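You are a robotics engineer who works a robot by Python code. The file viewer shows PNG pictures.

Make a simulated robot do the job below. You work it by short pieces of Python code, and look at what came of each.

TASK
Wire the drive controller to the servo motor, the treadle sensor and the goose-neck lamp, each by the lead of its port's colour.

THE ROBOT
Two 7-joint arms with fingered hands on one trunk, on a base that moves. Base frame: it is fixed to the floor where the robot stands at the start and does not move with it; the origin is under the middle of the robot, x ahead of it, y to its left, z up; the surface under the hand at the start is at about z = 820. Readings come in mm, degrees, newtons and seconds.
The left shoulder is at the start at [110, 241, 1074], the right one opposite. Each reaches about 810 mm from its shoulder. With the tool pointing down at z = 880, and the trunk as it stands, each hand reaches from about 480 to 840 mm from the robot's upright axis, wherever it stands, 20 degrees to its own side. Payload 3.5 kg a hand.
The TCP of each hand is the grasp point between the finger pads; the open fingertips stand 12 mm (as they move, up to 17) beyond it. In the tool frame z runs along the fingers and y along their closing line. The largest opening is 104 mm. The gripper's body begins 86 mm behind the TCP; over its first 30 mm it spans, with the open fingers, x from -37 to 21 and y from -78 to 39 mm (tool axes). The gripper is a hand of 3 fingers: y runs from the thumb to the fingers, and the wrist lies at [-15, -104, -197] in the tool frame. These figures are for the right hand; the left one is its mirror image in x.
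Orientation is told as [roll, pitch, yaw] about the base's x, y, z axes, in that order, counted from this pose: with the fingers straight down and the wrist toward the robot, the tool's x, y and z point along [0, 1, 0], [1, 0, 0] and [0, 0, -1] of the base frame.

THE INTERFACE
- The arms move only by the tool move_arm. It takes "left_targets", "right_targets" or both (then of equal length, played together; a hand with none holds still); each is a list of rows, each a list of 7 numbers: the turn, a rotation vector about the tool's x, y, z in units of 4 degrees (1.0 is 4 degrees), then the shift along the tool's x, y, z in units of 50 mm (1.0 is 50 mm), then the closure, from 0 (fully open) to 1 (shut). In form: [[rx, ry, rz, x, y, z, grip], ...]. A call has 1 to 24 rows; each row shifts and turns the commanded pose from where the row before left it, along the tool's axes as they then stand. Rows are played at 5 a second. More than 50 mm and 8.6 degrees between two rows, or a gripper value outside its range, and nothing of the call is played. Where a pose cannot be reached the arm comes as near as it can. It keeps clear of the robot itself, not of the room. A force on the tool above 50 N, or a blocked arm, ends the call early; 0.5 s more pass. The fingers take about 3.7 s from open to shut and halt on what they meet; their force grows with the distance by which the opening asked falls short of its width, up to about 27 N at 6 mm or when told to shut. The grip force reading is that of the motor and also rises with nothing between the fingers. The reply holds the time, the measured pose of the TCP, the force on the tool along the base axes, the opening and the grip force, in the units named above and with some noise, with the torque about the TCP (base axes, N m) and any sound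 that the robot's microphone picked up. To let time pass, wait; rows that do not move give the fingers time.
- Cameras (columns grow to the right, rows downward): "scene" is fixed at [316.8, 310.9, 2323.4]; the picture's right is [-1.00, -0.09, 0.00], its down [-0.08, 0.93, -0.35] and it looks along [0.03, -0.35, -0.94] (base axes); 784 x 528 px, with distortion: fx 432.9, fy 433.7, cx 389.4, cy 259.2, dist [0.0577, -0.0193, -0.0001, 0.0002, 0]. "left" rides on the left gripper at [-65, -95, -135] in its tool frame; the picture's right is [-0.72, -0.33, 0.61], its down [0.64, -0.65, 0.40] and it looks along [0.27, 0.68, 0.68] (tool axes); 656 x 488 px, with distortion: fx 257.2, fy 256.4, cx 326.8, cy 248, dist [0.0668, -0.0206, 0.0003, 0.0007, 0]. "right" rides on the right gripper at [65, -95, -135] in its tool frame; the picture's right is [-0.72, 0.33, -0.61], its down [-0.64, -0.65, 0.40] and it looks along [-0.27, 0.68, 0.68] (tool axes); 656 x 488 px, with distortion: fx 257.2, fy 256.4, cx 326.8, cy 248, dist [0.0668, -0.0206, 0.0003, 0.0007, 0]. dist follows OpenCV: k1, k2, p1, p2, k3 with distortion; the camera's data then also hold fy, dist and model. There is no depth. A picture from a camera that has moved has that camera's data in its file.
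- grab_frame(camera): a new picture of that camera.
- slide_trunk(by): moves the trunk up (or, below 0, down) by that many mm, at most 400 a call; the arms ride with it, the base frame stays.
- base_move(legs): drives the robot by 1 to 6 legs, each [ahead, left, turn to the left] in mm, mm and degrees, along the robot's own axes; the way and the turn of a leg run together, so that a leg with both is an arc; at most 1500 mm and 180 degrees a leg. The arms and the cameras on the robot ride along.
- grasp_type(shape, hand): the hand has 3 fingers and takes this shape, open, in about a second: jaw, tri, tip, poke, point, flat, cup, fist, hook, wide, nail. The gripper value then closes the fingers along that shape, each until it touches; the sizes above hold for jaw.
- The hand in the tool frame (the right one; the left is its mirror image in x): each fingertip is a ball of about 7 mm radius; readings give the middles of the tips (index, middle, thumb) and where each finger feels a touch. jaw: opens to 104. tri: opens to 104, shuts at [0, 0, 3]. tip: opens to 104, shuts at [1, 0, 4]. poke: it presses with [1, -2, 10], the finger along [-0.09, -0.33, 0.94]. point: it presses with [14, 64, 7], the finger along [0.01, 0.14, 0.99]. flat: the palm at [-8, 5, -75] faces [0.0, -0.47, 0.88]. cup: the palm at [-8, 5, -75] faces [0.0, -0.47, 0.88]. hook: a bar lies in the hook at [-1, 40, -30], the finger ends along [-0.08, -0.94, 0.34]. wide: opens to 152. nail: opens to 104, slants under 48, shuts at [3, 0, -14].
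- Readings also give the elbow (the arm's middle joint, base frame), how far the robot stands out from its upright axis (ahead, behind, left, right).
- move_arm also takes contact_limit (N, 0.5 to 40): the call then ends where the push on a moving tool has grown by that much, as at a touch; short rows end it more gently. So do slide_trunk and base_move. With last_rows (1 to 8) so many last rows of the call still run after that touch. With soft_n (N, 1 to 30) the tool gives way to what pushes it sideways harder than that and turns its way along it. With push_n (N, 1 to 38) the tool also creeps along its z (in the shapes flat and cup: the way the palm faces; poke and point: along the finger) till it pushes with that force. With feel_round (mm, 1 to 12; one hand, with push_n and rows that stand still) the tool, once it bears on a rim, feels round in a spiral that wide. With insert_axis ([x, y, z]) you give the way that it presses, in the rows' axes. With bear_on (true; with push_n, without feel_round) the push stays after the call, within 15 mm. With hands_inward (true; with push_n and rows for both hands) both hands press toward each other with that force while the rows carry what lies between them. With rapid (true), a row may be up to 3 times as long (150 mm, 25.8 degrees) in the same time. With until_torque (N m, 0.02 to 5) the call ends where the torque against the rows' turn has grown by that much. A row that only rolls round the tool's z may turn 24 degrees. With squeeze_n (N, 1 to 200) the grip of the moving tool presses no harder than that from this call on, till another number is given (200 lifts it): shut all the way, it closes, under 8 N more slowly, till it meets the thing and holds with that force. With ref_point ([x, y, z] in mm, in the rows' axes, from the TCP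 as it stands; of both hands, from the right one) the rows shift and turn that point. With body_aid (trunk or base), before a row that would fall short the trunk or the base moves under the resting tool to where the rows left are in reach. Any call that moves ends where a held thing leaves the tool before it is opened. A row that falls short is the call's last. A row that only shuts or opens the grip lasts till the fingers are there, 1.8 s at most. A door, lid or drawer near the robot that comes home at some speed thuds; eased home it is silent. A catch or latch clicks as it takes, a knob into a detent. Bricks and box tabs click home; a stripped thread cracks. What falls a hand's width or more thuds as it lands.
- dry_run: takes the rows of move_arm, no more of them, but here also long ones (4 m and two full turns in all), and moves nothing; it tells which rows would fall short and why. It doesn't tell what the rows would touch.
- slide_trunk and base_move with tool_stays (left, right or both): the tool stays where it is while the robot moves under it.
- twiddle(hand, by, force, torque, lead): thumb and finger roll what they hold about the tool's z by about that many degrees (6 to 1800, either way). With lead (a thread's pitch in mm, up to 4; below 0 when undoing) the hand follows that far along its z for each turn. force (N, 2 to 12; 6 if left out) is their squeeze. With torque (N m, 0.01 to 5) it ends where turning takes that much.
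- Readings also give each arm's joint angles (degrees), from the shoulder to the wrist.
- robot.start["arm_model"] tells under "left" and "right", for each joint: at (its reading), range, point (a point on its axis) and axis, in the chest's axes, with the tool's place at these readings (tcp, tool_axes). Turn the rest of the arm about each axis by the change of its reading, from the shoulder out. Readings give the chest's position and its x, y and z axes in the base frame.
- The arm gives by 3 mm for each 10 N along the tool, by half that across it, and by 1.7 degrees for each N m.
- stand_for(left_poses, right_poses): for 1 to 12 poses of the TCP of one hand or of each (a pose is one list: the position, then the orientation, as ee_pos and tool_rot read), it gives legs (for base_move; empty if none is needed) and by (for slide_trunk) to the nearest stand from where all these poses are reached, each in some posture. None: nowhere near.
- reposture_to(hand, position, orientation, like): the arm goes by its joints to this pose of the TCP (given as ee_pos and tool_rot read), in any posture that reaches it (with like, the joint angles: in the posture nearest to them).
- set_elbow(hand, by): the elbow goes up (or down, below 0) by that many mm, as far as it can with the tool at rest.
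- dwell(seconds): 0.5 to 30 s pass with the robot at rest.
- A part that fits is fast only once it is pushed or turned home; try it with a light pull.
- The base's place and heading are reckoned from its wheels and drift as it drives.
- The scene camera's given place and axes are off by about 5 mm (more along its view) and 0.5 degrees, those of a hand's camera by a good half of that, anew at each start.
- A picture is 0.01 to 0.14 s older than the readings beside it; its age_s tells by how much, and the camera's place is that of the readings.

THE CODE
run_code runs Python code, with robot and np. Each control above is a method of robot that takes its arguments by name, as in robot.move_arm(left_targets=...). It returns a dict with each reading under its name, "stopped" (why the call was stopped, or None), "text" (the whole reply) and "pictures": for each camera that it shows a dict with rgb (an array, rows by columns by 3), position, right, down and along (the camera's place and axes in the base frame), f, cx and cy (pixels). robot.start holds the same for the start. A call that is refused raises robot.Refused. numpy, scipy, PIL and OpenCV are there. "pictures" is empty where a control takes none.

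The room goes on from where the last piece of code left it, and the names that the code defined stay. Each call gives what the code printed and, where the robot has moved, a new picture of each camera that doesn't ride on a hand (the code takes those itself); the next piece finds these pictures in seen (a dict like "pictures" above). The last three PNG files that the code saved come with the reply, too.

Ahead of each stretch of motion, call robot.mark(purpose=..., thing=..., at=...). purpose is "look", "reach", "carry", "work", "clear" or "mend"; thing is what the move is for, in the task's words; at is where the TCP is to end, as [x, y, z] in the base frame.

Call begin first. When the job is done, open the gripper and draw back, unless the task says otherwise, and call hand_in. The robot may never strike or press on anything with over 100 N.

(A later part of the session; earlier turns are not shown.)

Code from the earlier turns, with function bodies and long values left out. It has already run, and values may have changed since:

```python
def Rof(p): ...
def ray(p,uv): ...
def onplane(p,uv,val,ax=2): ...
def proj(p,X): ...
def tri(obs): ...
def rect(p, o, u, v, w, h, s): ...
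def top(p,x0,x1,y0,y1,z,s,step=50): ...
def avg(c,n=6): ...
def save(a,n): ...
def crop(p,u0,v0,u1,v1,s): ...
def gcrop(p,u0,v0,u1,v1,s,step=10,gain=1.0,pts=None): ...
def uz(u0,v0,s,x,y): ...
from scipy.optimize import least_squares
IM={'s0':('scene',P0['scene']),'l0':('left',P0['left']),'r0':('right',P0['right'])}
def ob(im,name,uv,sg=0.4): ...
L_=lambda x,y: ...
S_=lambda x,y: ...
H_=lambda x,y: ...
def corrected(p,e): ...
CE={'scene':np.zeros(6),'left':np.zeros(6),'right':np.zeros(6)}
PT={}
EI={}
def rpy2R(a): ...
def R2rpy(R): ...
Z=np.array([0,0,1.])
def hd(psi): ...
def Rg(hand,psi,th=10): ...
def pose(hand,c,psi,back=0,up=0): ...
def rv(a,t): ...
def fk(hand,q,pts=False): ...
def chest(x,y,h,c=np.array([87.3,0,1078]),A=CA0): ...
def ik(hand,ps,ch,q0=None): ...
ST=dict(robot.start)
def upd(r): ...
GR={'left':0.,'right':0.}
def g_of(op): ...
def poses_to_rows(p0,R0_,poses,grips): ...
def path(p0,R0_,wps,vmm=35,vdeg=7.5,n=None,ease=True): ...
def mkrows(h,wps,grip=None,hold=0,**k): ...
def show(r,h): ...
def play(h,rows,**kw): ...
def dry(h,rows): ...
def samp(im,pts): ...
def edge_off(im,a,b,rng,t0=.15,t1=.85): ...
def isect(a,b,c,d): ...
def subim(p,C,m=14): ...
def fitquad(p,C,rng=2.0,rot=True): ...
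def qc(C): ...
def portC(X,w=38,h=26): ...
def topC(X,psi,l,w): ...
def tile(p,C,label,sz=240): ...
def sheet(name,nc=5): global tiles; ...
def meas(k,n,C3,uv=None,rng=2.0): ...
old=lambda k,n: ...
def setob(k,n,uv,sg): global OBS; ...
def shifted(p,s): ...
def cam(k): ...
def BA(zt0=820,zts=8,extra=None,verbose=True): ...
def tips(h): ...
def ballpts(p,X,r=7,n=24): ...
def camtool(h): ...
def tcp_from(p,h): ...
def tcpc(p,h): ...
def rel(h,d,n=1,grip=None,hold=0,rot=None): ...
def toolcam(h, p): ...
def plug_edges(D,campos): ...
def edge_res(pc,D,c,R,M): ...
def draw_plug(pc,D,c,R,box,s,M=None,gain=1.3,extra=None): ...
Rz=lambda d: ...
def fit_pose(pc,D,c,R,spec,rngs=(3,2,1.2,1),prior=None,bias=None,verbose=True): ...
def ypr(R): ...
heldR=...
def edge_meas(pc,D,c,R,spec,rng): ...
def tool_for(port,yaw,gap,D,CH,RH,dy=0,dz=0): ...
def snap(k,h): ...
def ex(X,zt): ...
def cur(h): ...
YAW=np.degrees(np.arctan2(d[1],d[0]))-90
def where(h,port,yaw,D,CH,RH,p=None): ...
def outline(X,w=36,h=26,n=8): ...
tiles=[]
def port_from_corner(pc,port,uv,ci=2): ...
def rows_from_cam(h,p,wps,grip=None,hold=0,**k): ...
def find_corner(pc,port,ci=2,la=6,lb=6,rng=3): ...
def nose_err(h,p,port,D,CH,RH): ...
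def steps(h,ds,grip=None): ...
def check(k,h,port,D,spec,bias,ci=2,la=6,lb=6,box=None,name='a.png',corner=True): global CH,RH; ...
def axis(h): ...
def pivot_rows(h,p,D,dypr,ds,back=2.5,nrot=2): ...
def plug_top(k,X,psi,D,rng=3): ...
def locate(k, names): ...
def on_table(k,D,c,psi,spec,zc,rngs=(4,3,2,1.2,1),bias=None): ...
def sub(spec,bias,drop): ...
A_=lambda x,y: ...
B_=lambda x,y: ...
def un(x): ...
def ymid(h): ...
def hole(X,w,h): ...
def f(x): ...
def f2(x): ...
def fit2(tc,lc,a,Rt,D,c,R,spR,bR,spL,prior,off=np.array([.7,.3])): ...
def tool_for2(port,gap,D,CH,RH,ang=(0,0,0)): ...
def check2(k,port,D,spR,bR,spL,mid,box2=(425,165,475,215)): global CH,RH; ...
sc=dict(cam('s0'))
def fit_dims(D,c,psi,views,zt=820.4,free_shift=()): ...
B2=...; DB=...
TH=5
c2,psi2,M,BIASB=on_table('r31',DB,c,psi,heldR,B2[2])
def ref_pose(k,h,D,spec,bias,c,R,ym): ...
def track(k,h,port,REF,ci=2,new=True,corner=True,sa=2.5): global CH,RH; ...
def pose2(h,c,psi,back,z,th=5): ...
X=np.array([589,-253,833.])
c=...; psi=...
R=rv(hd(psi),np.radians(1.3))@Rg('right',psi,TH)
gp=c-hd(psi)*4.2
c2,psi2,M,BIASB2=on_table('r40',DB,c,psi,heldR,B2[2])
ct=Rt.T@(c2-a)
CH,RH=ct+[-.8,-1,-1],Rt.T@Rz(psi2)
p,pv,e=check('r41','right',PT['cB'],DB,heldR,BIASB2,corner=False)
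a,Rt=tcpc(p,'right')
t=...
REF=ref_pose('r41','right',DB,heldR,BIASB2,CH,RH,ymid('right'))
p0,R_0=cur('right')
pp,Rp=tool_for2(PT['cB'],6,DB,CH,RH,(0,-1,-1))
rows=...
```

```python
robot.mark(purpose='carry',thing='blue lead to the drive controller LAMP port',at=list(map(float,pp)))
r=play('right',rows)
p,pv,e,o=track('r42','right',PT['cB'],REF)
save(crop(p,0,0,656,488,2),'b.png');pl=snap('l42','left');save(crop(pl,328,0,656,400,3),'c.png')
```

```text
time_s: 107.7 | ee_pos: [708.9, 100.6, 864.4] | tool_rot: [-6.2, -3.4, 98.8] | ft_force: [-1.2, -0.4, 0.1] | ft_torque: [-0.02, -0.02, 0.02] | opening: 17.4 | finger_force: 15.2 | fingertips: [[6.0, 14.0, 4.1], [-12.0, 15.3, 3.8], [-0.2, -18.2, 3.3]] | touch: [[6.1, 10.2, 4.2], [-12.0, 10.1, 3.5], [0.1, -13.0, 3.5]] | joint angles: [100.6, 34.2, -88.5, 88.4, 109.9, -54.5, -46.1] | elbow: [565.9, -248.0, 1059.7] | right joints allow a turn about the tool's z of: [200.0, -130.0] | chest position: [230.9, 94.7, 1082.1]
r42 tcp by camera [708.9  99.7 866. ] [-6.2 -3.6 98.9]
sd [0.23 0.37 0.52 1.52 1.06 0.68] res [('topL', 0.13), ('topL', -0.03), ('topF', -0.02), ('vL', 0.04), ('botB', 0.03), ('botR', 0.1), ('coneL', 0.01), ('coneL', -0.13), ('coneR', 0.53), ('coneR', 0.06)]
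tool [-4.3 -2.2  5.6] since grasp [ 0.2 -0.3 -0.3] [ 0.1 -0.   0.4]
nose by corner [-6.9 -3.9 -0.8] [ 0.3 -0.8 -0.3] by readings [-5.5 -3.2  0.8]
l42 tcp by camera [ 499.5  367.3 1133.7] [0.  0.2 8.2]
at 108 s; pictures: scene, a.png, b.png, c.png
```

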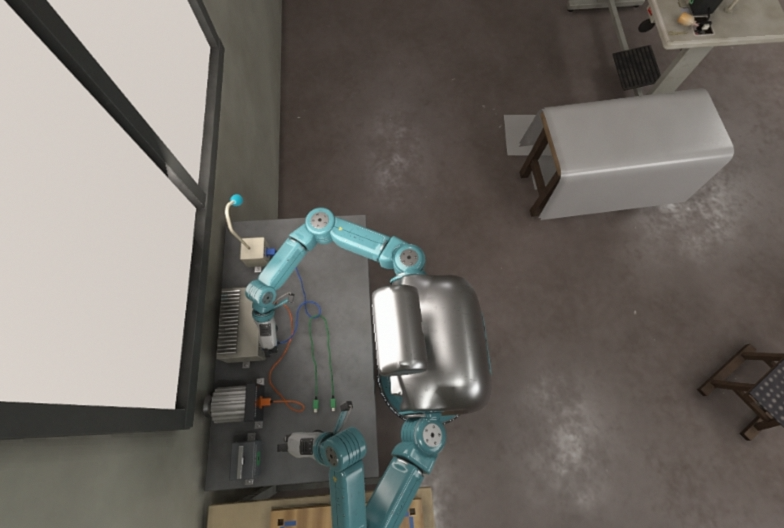

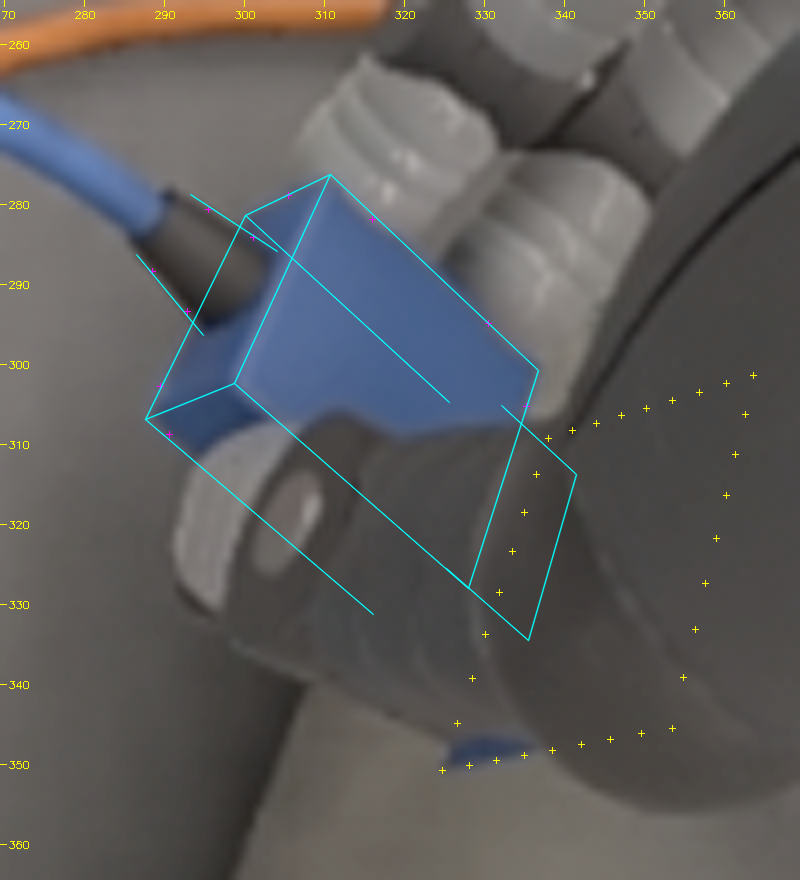

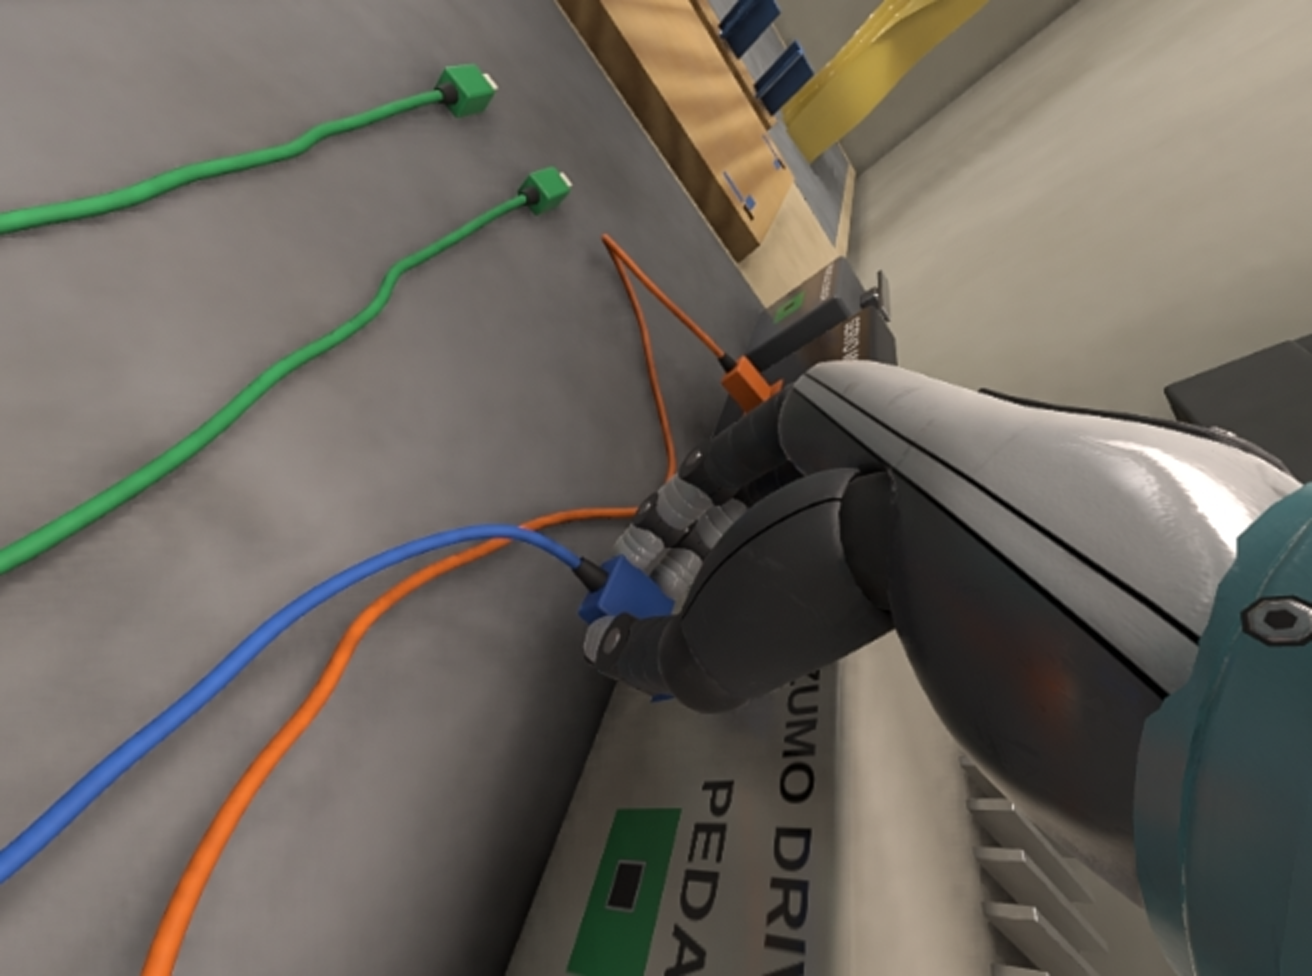

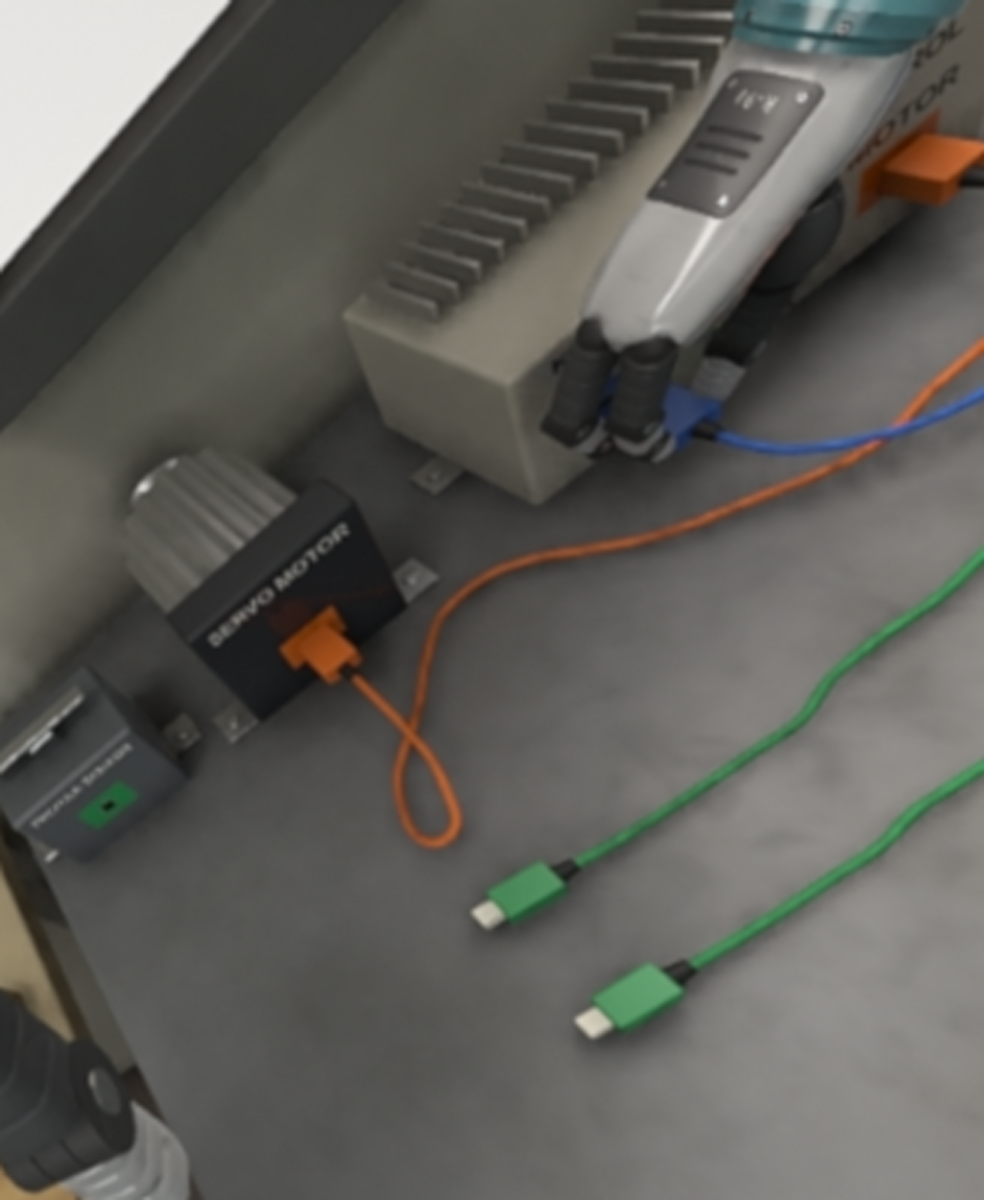

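```python
def locate2(k,corners,centers=(),holes=()):
    h,p=IM[k];EI.pop(k,None);pc=cam(k);X=[];U=[]
    for n,ci in corners: X.append(portC(PT[n],36,26)[ci]);U.append(find_corner(pc,PT[n],ci,rng=5))
    for n in centers: X.append(PT[n]);U.append(qc(meas(k,n,portC(PT[n],36,26),rng=3)))
    for n,w_,h_ in holes: X.append(PT[n]);U.append(qc(fitquad(pc,proj(pc,portC(PT[n],w_,h_))+(U[0]-proj(pc,X[0])),2)))
    tiles.clear();print('before',(np.array(U)-proj(pc,X)).round(1).tolist())
    s=least_squares(lambda e:np.r_[((proj(corrected(p,CE[h]+e),X)-U)/.3).ravel(),e/np.array([.2,.2,.2,1.3,1.3,1.3])],np.zeros(6));EI[k]=s.x
    print('pose fix',s.x.round(2),np.sqrt(np.diag(np.linalg.inv(s.jac.T@s.jac))).round(2),'res',(s.fun[:-6]*.3).round(2))
    return corrected(p,s.x)
pf=locate2('r42',[('cG',0),('cG',3),('cB',2)],['tread'],[('cG',9,9)])
e2,o=nose_err('right',pf,PT['cB'],DB,CH,RH);print(e2.round(1),o)
```

```text
before [[4.4, -0.1], [3.9, -0.1], [3.3, -0.0], [2.3, -4.7], [3.8, -0.2]]
pose fix [-0.71 -0.29  0.3  -1.   -1.12  2.14] [0.11 0.12 0.13 0.49 0.6  0.46] res [-0.28  0.16 -0.17 -0.24  0.   -0.84 -0.02  0.66  0.39  0.43]
[-5.6 -3.6 -2.1] [-0.2 -0.7 -0.9]
at 108 s; pictures: none, as the robot has not moved
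```

```python
pf=locate2('r42',[('cG',0),('cG',3),('cB',2)],[],[('cG',9,9)])
e2,o=nose_err('right',pf,PT['cB'],DB,CH,RH);print(e2.round(1),o)
pc=cam('r42');save(gcrop(pc,370,130,420,180,12,gain=1.6,pts=proj(pc,outline(PT['tread'],n=2))),'a.png')
sc['rgb']=avg('scene')['rgb'];save(top(sc,500,800,-200,200,826,3),'c.png')
```

```text
before [[4.4, -0.1], [3.9, -0.1], [3.3, -0.0], [3.8, -0.2]]
pose fix [ 0.02 -0.16 -0.01 -1.8   0.2   0.11] [0.17 0.16 0.18 0.52 0.64 0.59] res [-0.32  0.01 -0.17 -0.03  0.02 -0.07  0.38  0.07]
[-6.8 -3.9 -1. ] [ 0.4 -0.7 -0.4]
at 108 s; pictures: a.png, c.png
```

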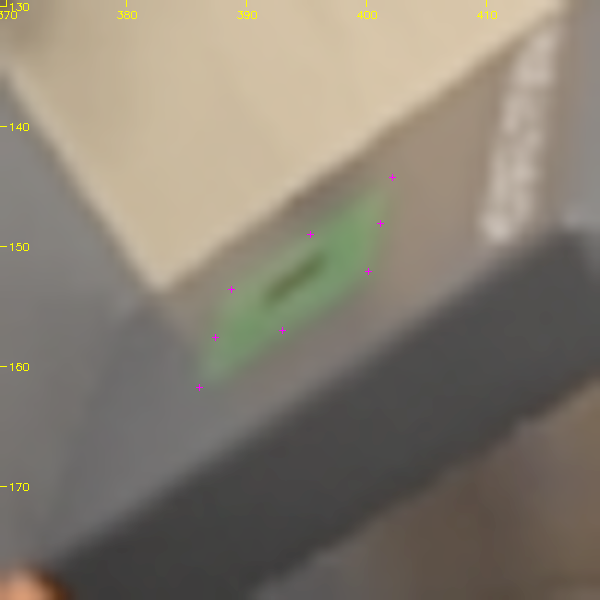

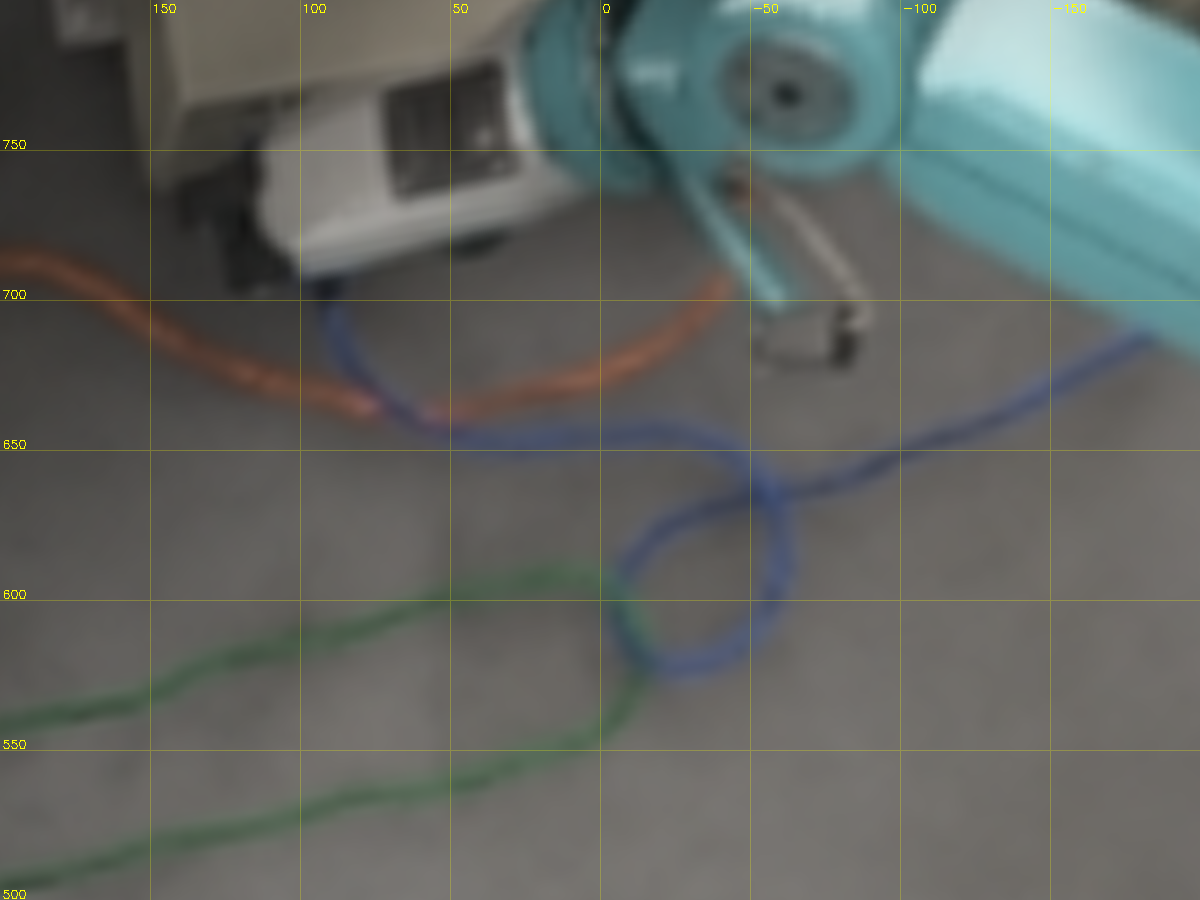

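```python
robot.mark(purpose='work',thing='blue plug into the drive controller LAMP port',at=list(map(float,pp+hd(YAW)*16)))
r=play('right',steps('right',[[1.6,2.2,0.8],[2.2,1.4,0.5],[0,0,0]]))
p,pv,e,o=track('r43','right',PT['cB']+np.array([1,1,1.5]),REF)
pf=locate2('r43',[('cG',0),('cG',3),('cB',2)],[],[('cG',9,9)])
e2,o=nose_err('right',pf,PT['cB'],DB,CH,RH);print(e2.round(1),o)
if abs(e2[1])<2 and abs(e2[2])<2 and np.abs(o).max()<3:
    r=play('right',steps('right',[[0.8,-e2[1]-.2,-e2[2]+.3]]+[[1.7,0,0]]*6),contact_limit=7)
    p,pv,e,o=track('r44','right',PT['cB']+np.array([1,1,1.5]),REF)
    pf=locate2('r44',[('cG',0),('cG',3)],[],[('cG',9,9)])
    e2,o=nose_err('right',pf,PT['cB'],DB,CH,RH);print(e2.round(1),o)
```

```text
time_s: 108.6 | ee_pos: [712.1, 106.2, 865.8] | tool_rot: [-6.2, -3.4, 98.9] | ft_force: [-0.8, -0.3, 0.1] | ft_torque: [-0.04, 0.01, -0.01] | opening: 17.4 | finger_force: 15.4 | fingertips: [[6.0, 14.0, 4.1], [-12.0, 15.3, 3.8], [-0.2, -18.2, 3.3]] | touch: [[6.5, 10.1, 2.9], [-12.8, 10.4, 2.7], [0.1, -13.8, 3.0]] | joint angles: [100.7, 33.1, -88.4, 87.2, 109.8, -54.6, -46.0] | elbow: [567.7, -242.8, 1059.1] | right joints allow a turn about the tool's z of: [200.0, -130.0] | chest position: [230.9, 94.7, 1082.1]
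r43 tcp by camera [711.3 105.  865.1] [-6.1 -3.5 98.8]
sd [0.23 0.37 0.52 1.63 1.14 0.71] res [('topL', 0.17), ('topL', -0.05), ('topF', -0.02), ('vL', 0.05), ('botB', 0.03), ('botR', 0.13), ('coneL', -0.02), ('coneL', -0.11), ('coneR', 0.58), ('coneR', 0.11)]
tool [-4.3 -2.2  5.5] since grasp [ 0.2 -0.3 -0.2] [0.3 0.1 0.6]
nose by corner [-2.8  1.9 -0.5] [ 0.5 -0.7 -0.2] by readings [-3.5  0.8 -1.7]
before [[0.8, 0.7], [0.7, 0.6], [0.6, 0.6], [0.2, 0.1]]
pose fix [ 0.05 -0.1  -0.09 -0.19 -0.42 -0.5 ] [0.17 0.16 0.17 0.51 0.63 0.56] res [-0.23 -0.11 -0.08 -0.17 -0.06 -0.03  0.33  0.26]
[-3.1  1.6  0. ] [ 0.6 -0.7 -0.3]
time_s: 110.8 | ee_pos: [718.5, 106.5, 866.7] | tool_rot: [-5.9, -3.1, 99.0] | ft_force: [-2.8, -0.5, 1.6] | ft_torque: [0.01, -0.02, -0.06] | opening: 17.0 | finger_force: 14.7 | fingertips: [[4.7, 14.4, 4.0], [-11.1, 15.2, 4.1], [-0.2, -18.2, 3.3]] | touch: [[5.3, 9.6, 3.8], [-10.6, 10.3, 3.8], [0.4, -13.5, 2.5]] | joint angles: [100.3, 32.0, -87.7, 84.5, 110.5, -56.1, -47.6] | elbow: [571.5, -238.7, 1059.0] | right joints allow a turn about the tool's z of: [210.0, -120.0] | chest position: [230.6, 94.7, 1082.1] | stopped in row 7 (right hand): the force on the tool changed by as much as was asked; the commanded pose now lies on the row's line, as far along as the tool got
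r44 tcp by camera [719.  104.8 866.4] [-5.9 -3.4 99. ]
sd [0.26 0.44 0.63 1.59 1.05 0.68] res [('topL', 0.2), ('topL', -0.06), ('topF', 0.02), ('vL', -0.01), ('botB', 0.03), ('botR', 0.09), ('coneL', 0.01), ('coneL', -0.08), ('coneR', 0.5), ('coneR', 0.05)]
tool [-4.  -2.3  6. ] since grasp [-0.1 -0.3 -0.8] [-0.8  0.7 -0.5]
nose by corner [ 3.9 -0.2 -0.8] [-0.5  0.1 -1.4] by readings [ 3.8 -0.9 -1.3]
before [[2.8, 0.7], [2.5, 0.6], [2.3, 0.2]]
pose fix [ 0.04 -0.13 -0.05 -1.07 -0.38 -0.33] [0.18 0.18 0.18 0.51 0.65 0.78] res [-0.27 -0.14 -0.13 -0.15  0.33  0.26]
[ 3.6 -0.4 -0.4] [-0.4  0.2 -1.5]
at 111 s; pictures: scene, a.png
```

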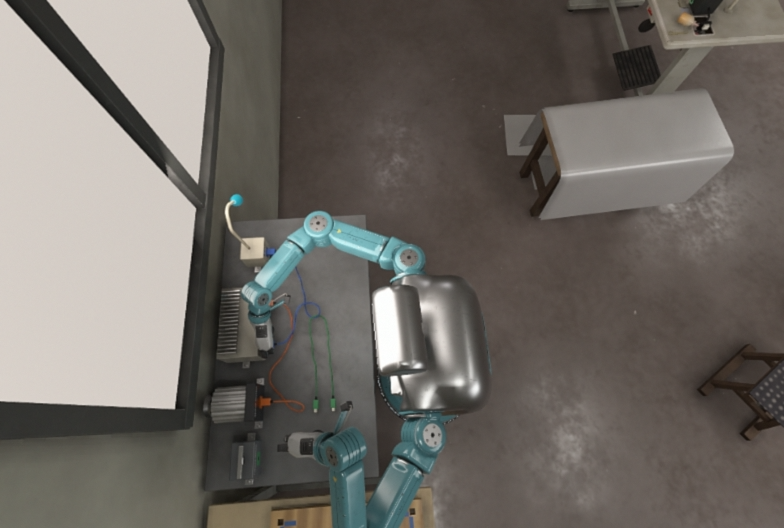

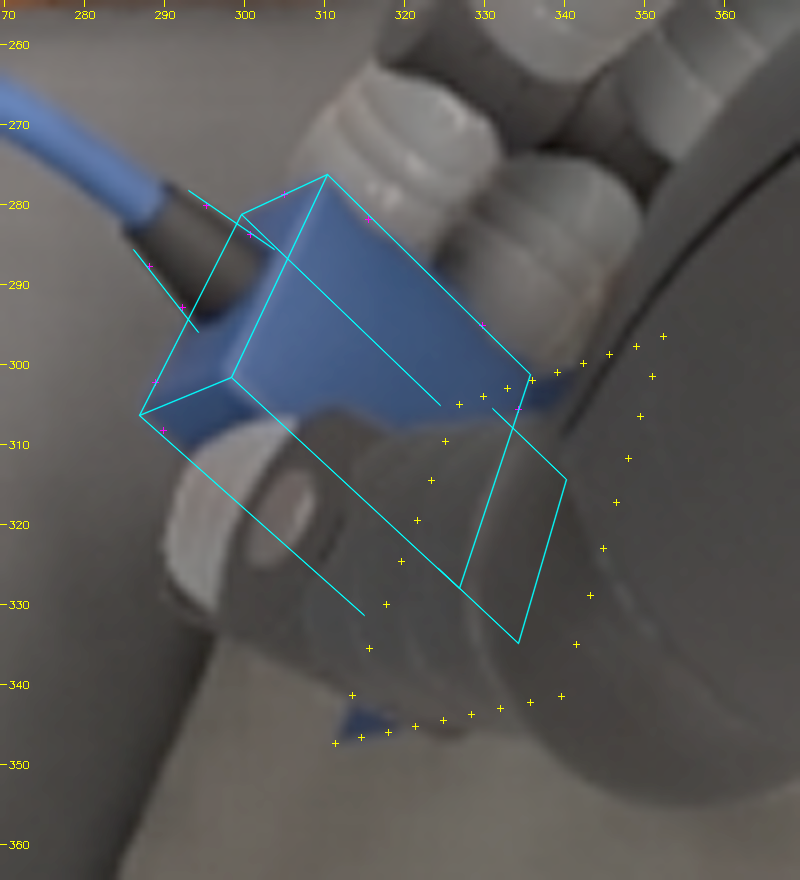

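```python
r=play('right',pivot_rows('right',p,DB,[1.2,0,0],[[1.9,-0.1,-0.05]]*8+[[0,0,0]],nrot=4),contact_limit=24)
p,pv,e,o=track('r45','right',PT['cB']+np.array([1,1,1.5]),REF,corner=False)
pf=locate2('r45',[('cG',0),('cG',3)],[],[('cG',9,9)])
e2,o=nose_err('right',pf,PT['cB'],DB,CH,RH);print(e2.round(1),o)
```

```text
time_s: 112.8 | ee_pos: [728.5, 106.4, 866.4] | tool_rot: [-5.6, -3.2, 100.1] | ft_force: [-18.4, -3.4, 3.6] | ft_torque: [0.01, 0.03, 0.18] | opening: 16.6 | finger_force: 15.1 | fingertips: [[6.8, 14.7, 3.8], [-10.0, 14.6, 4.2], [2.7, -16.7, 2.7]] | touch: [[6.5, 9.7, 4.1], [-11.7, 11.8, 4.2], [1.2, -13.3, 3.3]] | joint angles: [99.7, 30.2, -86.5, 80.0, 112.1, -58.5, -51.4] | elbow: [573.3, -224.7, 1059.9] | right joints allow a turn about the tool's z of: [220.0, -60.0] | chest position: [228.5, 93.6, 1082.1] | heard: snap
r45 tcp by camera [727.2 106.  866.2] [ -5.6  -3.3 100.1]
sd [0.27 0.47 0.65 1.67 1.17 0.75] res [('topL', 0.2), ('topL', -0.0), ('topF', -0.05), ('vL', 0.13), ('botB', 0.0), ('botR', 0.19), ('coneL', -0.02), ('coneL', -0.04), ('coneR', 0.53), ('coneR', 0.08)]
tool [-2.1 -2.2  5.8] since grasp [-2.  -0.2 -0.7] [-2.   1.2 -0. ]
nose by corner [10.2 -0.8 -1.7] [-0.5  0.9 -1. ] by readings [10.2 -0.8 -1.7]
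before [[2.6, -0.2], [2.4, -0.1], [2.2, -0.8]]
pose fix [ 0.04 -0.12 -0.06 -0.95 -0.02 -0.47] [0.18 0.18 0.18 0.49 0.62 0.77] res [-0.28 -0.09 -0.14 -0.22  0.36  0.27]
[10.3 -0.6 -0.7] [-0.4  0.9 -1.1]
at 113 s; pictures: scene, a.png
```

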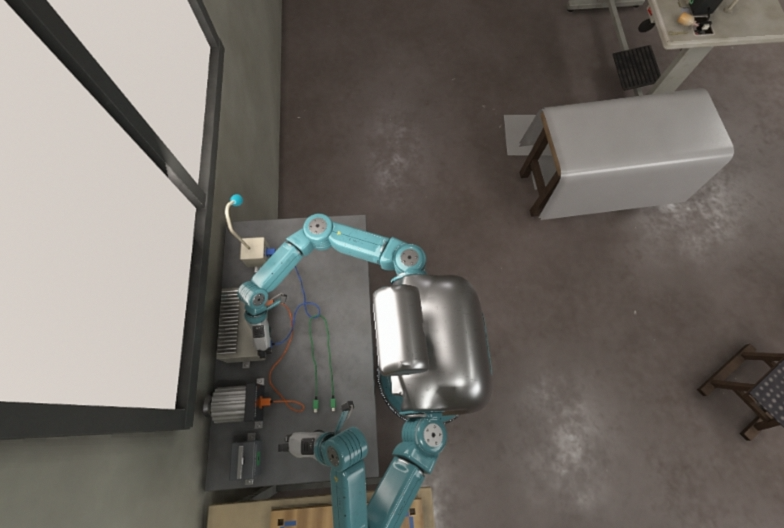

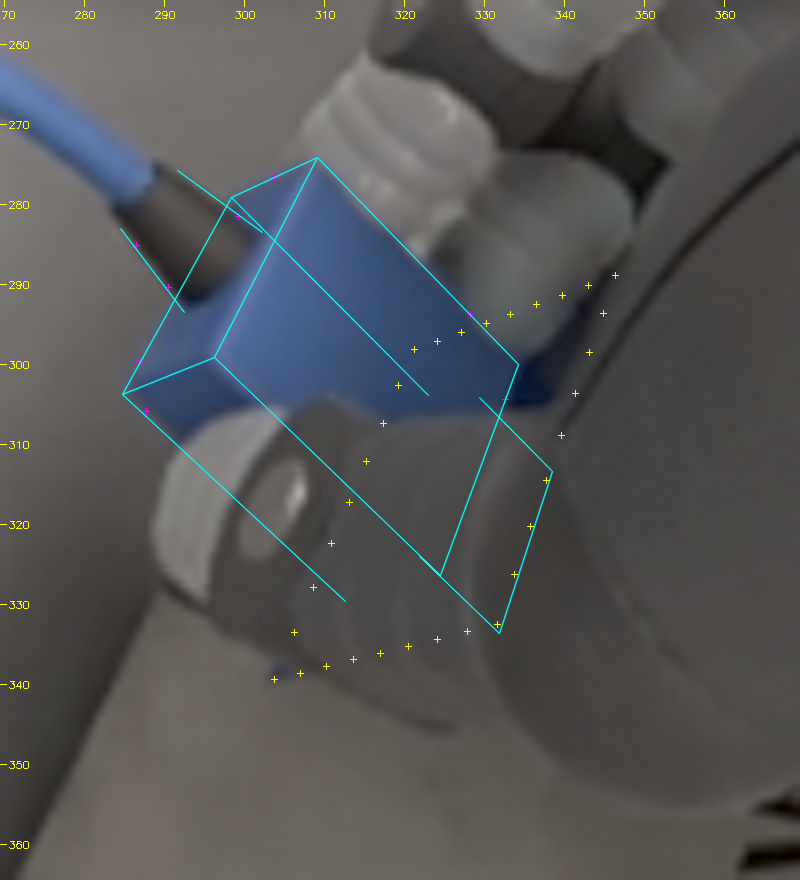

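```python
robot.mark(purpose='work',thing='light pull on the blue plug',at=list(map(float,cur('right')[0]-hd(YAW)*4)))
r=play('right',steps('right',[[-2.8,0.15,0.25]]*3+[[-1.3,0,0]]*3+[[0,0,0]]*2),contact_limit=25)
p,pv,e,o=track('r46','right',PT['cB']+np.array([1,1,1.5]),REF,corner=False)
pf=locate2('r46',[('cG',0),('cG',3)],[],[('cG',9,9)]);print(nose_err('right',pf,PT['cB'],DB,CH,RH))
LP=[pose2('left',PT['g1'],94,5,833),pose2('left',PT['g2'],94,5,833),pose2('left',PT['g2'],94,5,900),pose2('left',PT['tread'],YAW-5,-10,865),pose2('left',PT['cG'],YAW-5,-10,865)]
for idx in ([0,1,2,3,4],[0,4],[1,2,3],[0],[1],[3],[4]): print(idx,robot.stand_for(left_poses=[LP[i] for i in idx])['text'].replace('\n',' '))
res=[]
for x in (90,110,130,150):
  for y in (20,50,80,110):
    for h_ in (0,8,16):
        o=[ik('left',p_,chest(x,y,h_)) for p_ in [LP[i] for i in (0,1,3,4)]];s_=[round(m-e_) for q,e_,m in o];res.append((min(s_),min(s_[1:3]),x,y,h_,s_))
print(sorted(res,reverse=True)[:6]);print(sorted(res,key=lambda r:-r[1])[:6])
```

```text
time_s: 114.9 | ee_pos: [724.8, 105.2, 865.9] | tool_rot: [-6.4, -3.2, 99.8] | ft_force: [3.8, 2.8, 0.0] | mean force: [3.71, 1.79, 0.74] | ft_torque: [0.02, -0.01, 0.01] | opening: 17.4 | finger_force: 15.5 | fingertips: [[6.0, 15.4, 4.7], [-10.8, 15.9, 4.1], [1.8, -17.1, 3.3]] | touch: [[6.3, 11.2, 3.9], [-11.5, 11.6, 3.8], [1.1, -12.0, 3.0]] | joint angles: [99.8, 31.5, -86.6, 83.0, 110.5, -57.1, -49.4] | elbow: [572.6, -233.6, 1057.7] | right joints allow a turn about the tool's z of: [210.0, -90.0] | chest position: [231.0, 93.5, 1082.9]
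r46 tcp by camera [724.3 105.4 866.2] [-6.3 -3.4 99.6]
sd [0.28 0.47 0.67 1.55 1.04 0.67] res [('topL', 0.16), ('topL', -0.03), ('topF', 0.01), ('vL', 0.01), ('botB', 0.02), ('botR', 0.09), ('coneL', 0.04), ('coneL', -0.11), ('coneR', 0.57), ('coneR', 0.04)]
tool [-4.1 -1.8  6.1] since grasp [ 0.   0.2 -0.8] [-1.4  0.9 -0.7]
nose by corner [ 9.4 -0.5 -1.4] [-0.5 -0.  -1.6] by readings [ 9.4 -0.5 -1.4]
before [[2.0, -1.5], [1.8, -1.5], [1.5, -2.4]]
pose fix [-0.02 -0.11 -0.09 -0.66  0.39 -0.66] [0.18 0.18 0.18 0.5  0.63 0.78] res [-0.28 -0.15 -0.13 -0.14  0.37  0.27]
(array([ 9.97286985, -0.72352963, -0.28511927]), array([-0.4, -0. , -1.7]))
[0, 1, 2, 3, 4] legs: [[75.0, 75.0, 0.0], [0.0, 0.0, -60.0]] by: 300.0
[0, 4] legs: [[75.0, -225.0, 0.0], [0.0, 0.0, -15.0]] by: 100.0
[1, 2, 3] legs: [[0.0, 150.0, 0.0], [0.0, 0.0, -15.0]] by: 0.0
[0] legs: [] by: 0.0
[1] legs: [] by: 100.0
[3] legs: [[0.0, 75.0, 0.0], [0.0, 0.0, -15.0]] by: 0.0
[4] legs: [[0.0, 0.0, -30.0]] by: 0.0
[(-7, -4, 90, 20, 8, [11, -4, 0, -7]), (-11, -8, 110, 80, 8, [8, -8, 32, -11]), (-11, -11, 130, 110, 8, [6, -11, 35, -8]), (-12, -12, 90, 110, 0, [7, -12, 34, 0]), (-13, -6, 130, 20, 16, [10, -6, 4, -13]), (-14, -1, 90, 50, 8, [11, -1, 8, -14])]
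[(-47, 8, 110, 110, 16, [19, 8, 27, -47]), (-38, 5, 110, 80, 16, [17, 5, 8, -38]), (-31, 4, 90, 110, 8, [15, 4, 30, -31]), (-35, 4, 130, 110, 16, [15, 4, 32, -35]), (-58, 2, 90, 110, 16, [23, 12, 2, -58]), (-22, 1, 90, 80, 8, [13, 1, 28, -22])]
at 115 s; pictures: scene, a.png
```

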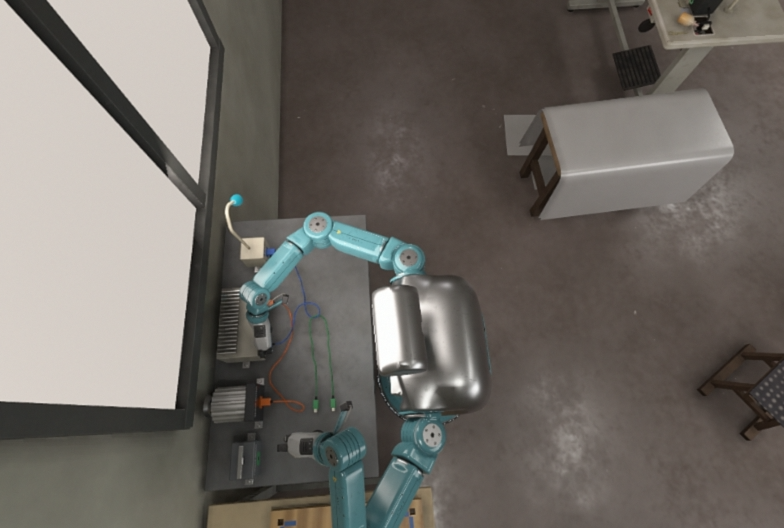

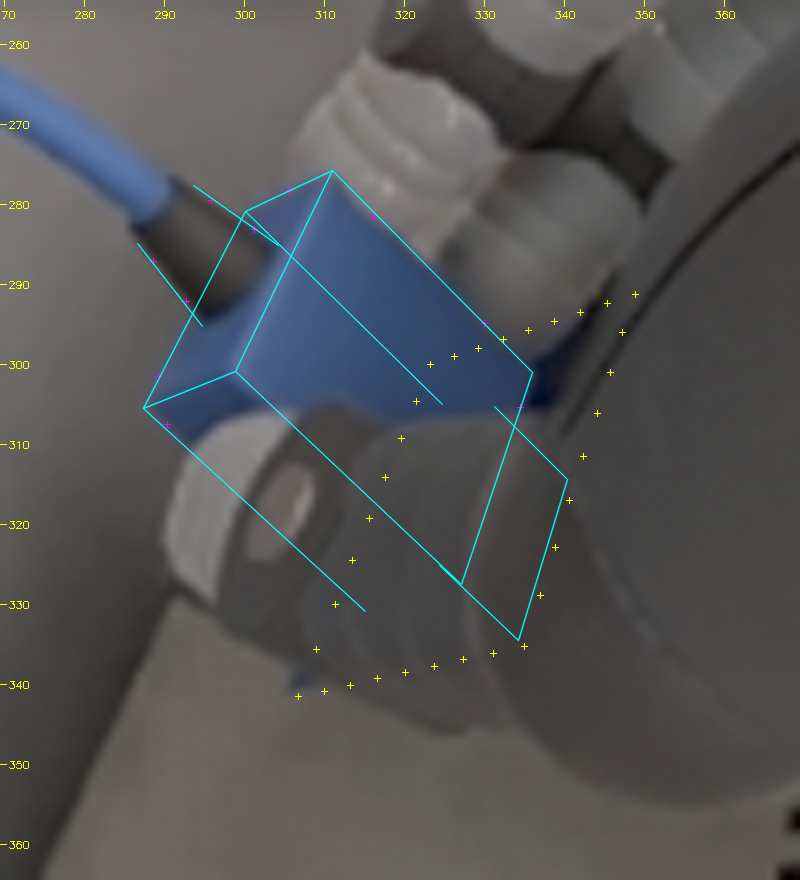

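```python
for name,idx,xs,ys in (('A',(0,4),(110,125,140),(-40,-10,20,50)),('B',(1,3),(80,100,120),(120,160,200))):
    for x in xs:
        print(name,x,[(y,[(round(m-e_),round(q[3])) for q,e_,m in [ik('left',LP[i],chest(x,y,8)) for i in idx]]) for y in ys])
```

```text
A 110 [(-40, [(7, 137), (21, 28)]), (-10, [(7, 137), (14, 20)]), (20, [(6, 138), (5, 11)]), (50, [(7, 137), (-3, 11)])]
A 125 [(-40, [(4, 140), (28, 42)]), (-10, [(3, 141), (23, 38)]), (20, [(3, 141), (17, 33)]), (50, [(4, 140), (9, 22)])]
A 140 [(-40, [(1, 143), (32, 52)]), (-10, [(0, 144), (28, 49)]), (20, [(0, 144), (23, 45)]), (50, [(1, 143), (17, 39)])]
B 80 [(120, [(7, 137), (30, 36)]), (160, [(11, 133), (34, 45)]), (200, [(17, 127), (38, 50)])]
B 100 [(120, [(3, 141), (33, 50)]), (160, [(8, 136), (38, 56)]), (200, [(13, 131), (40, 60)])]
B 120 [(120, [(-2, 144), (36, 60)]), (160, [(4, 140), (41, 65)]), (200, [(10, 134), (38, 69)])]
at 115 s; pictures: none, as the robot has not moved
```

```python
robot.mark(purpose='clear',thing='blue plug in the drive controller',at=[620,-25,1020])
r=play('right',[[0,0,0,0,0,0,g_of(33)]])
p0,R_0=cur('right')
rows=mkrows('right',[(p0+Z*22-hd(YAW)*12,R_0),(np.array([665,60,950.]),Rg('right',-30,4)),(np.array([620,-25,1020.]),Rg('right',-72,0))],vmm=26,grip=lambda t:g_of(33) if t<.35 else g_of(60))
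t=robot.dry_run(right_targets=rows)['text'];print(len(rows),t)
assert 'every row is in reach' in t
r=play('right',rows)
robot.mark(purpose='reach',thing='green lead, first plug',at=[547,271,833])
r=upd(robot.base_move(legs=[[-29,-78,0]]));CURST=3;print(ST['robot x, y, heading'],r['stopped']);show(r,'left')
p=snap('r47','right');pl=snap('l47','left');save(crop(p,0,0,656,488,2),'a.png');save(crop(pl,0,0,656,488,2),'b.png')
LOFF=[rpy2R(ST['left_tool_rot']).T@(tcp_from(pl,'left')[0]-ST['left_ee_pos']),rpy2R(robot.start['left_tool_rot']).T@(tcp_from(IM['l0'][1],'left')[0]-robot.start['left_ee_pos']),rpy2R([0,0,8.2]).T@(tcp_from(IM['l1'][1],'left')[0]-[461.8,409.9,1133.9])];print(np.round(LOFF,1))
```

```text
time_s: 116.4 | ee_pos: [724.7, 105.1, 865.9] | tool_rot: [-6.4, -3.2, 99.8] | ft_force: [0.1, 0.0, 0.2] | mean force: [0.4, 0.32, 0.16] | ft_torque: [0.01, -0.02, -0.02] | opening: 31.6 | finger_force: 0.1 | fingertips: [[6.4, 22.9, 3.9], [-10.8, 23.5, 4.7], [0.5, -25.1, 3.5]] | joint angles: [99.7, 31.5, -86.5, 82.8, 110.5, -57.2, -49.5] | elbow: [571.9, -233.9, 1054.7] | right joints allow a turn about the tool's z of: [210.0, -80.0] | chest position: [230.5, 93.2, 1083.0]
14 every row is in reach
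right fingertips at the last pose, as now bent (base frame): [[639.0, -12.0, 1016.0], [646.0, -28.0, 1016.0], [596.0, -33.0, 1018.0]]
time_s: 119.7 | ee_pos: [620.0, -24.4, 1020.5] | tool_rot: [0.1, 0.1, 18.2] | ft_force: [-0.1, 0.0, 1.5] | ft_torque: [0.01, 0.01, -0.03] | opening: 58.1 | finger_force: 0.1 | fingertips: [[6.2, 36.7, 4.8], [-11.4, 37.1, 3.4], [0.7, -38.1, 3.1]] | joint angles: [135.7, 54.9, -92.0, 132.0, 85.0, -81.5, 69.1] | elbow: [481.6, -342.6, 1175.6] | right joints allow a turn about the tool's z of: [140.0, -220.0] | chest position: [230.9, 93.3, 1082.4]
[123.6, -0.2, 8.2] None
time_s: 121.2 | ee_pos: [484.1, 288.5, 1133.5] | tool_rot: [0.0, 0.0, 8.1] | ft_force: [-0.6, 0.9, -0.4] | ft_torque: [0.0, 0.01, 0.01] | opening: 103.7 | finger_force: 0.1 | fingertips: [[-5.9, 57.6, 2.6], [11.3, 59.0, 3.7], [0.2, -59.0, 1.7]] | joint angles: [128.1, 55.4, -53.6, 126.4, 99.3, -114.8, 70.6] | elbow: [335.2, 511.7, 1170.9] | chest position: [213.4, 15.6, 1081.7]
r47 tcp by camera [ 602.2 -103.9 1020.4] [-0.1  0.  18.3]
l47 tcp by camera [ 483.5  288.8 1134.1] [-0.1  0.2  8.2]
[[ 0.3 -0.5 -0.6]
 [-1.2  0.3  1.5]
 [-0.8 -1.2  0.7]]
at 121 s; pictures: scene, a.png, b.png
```

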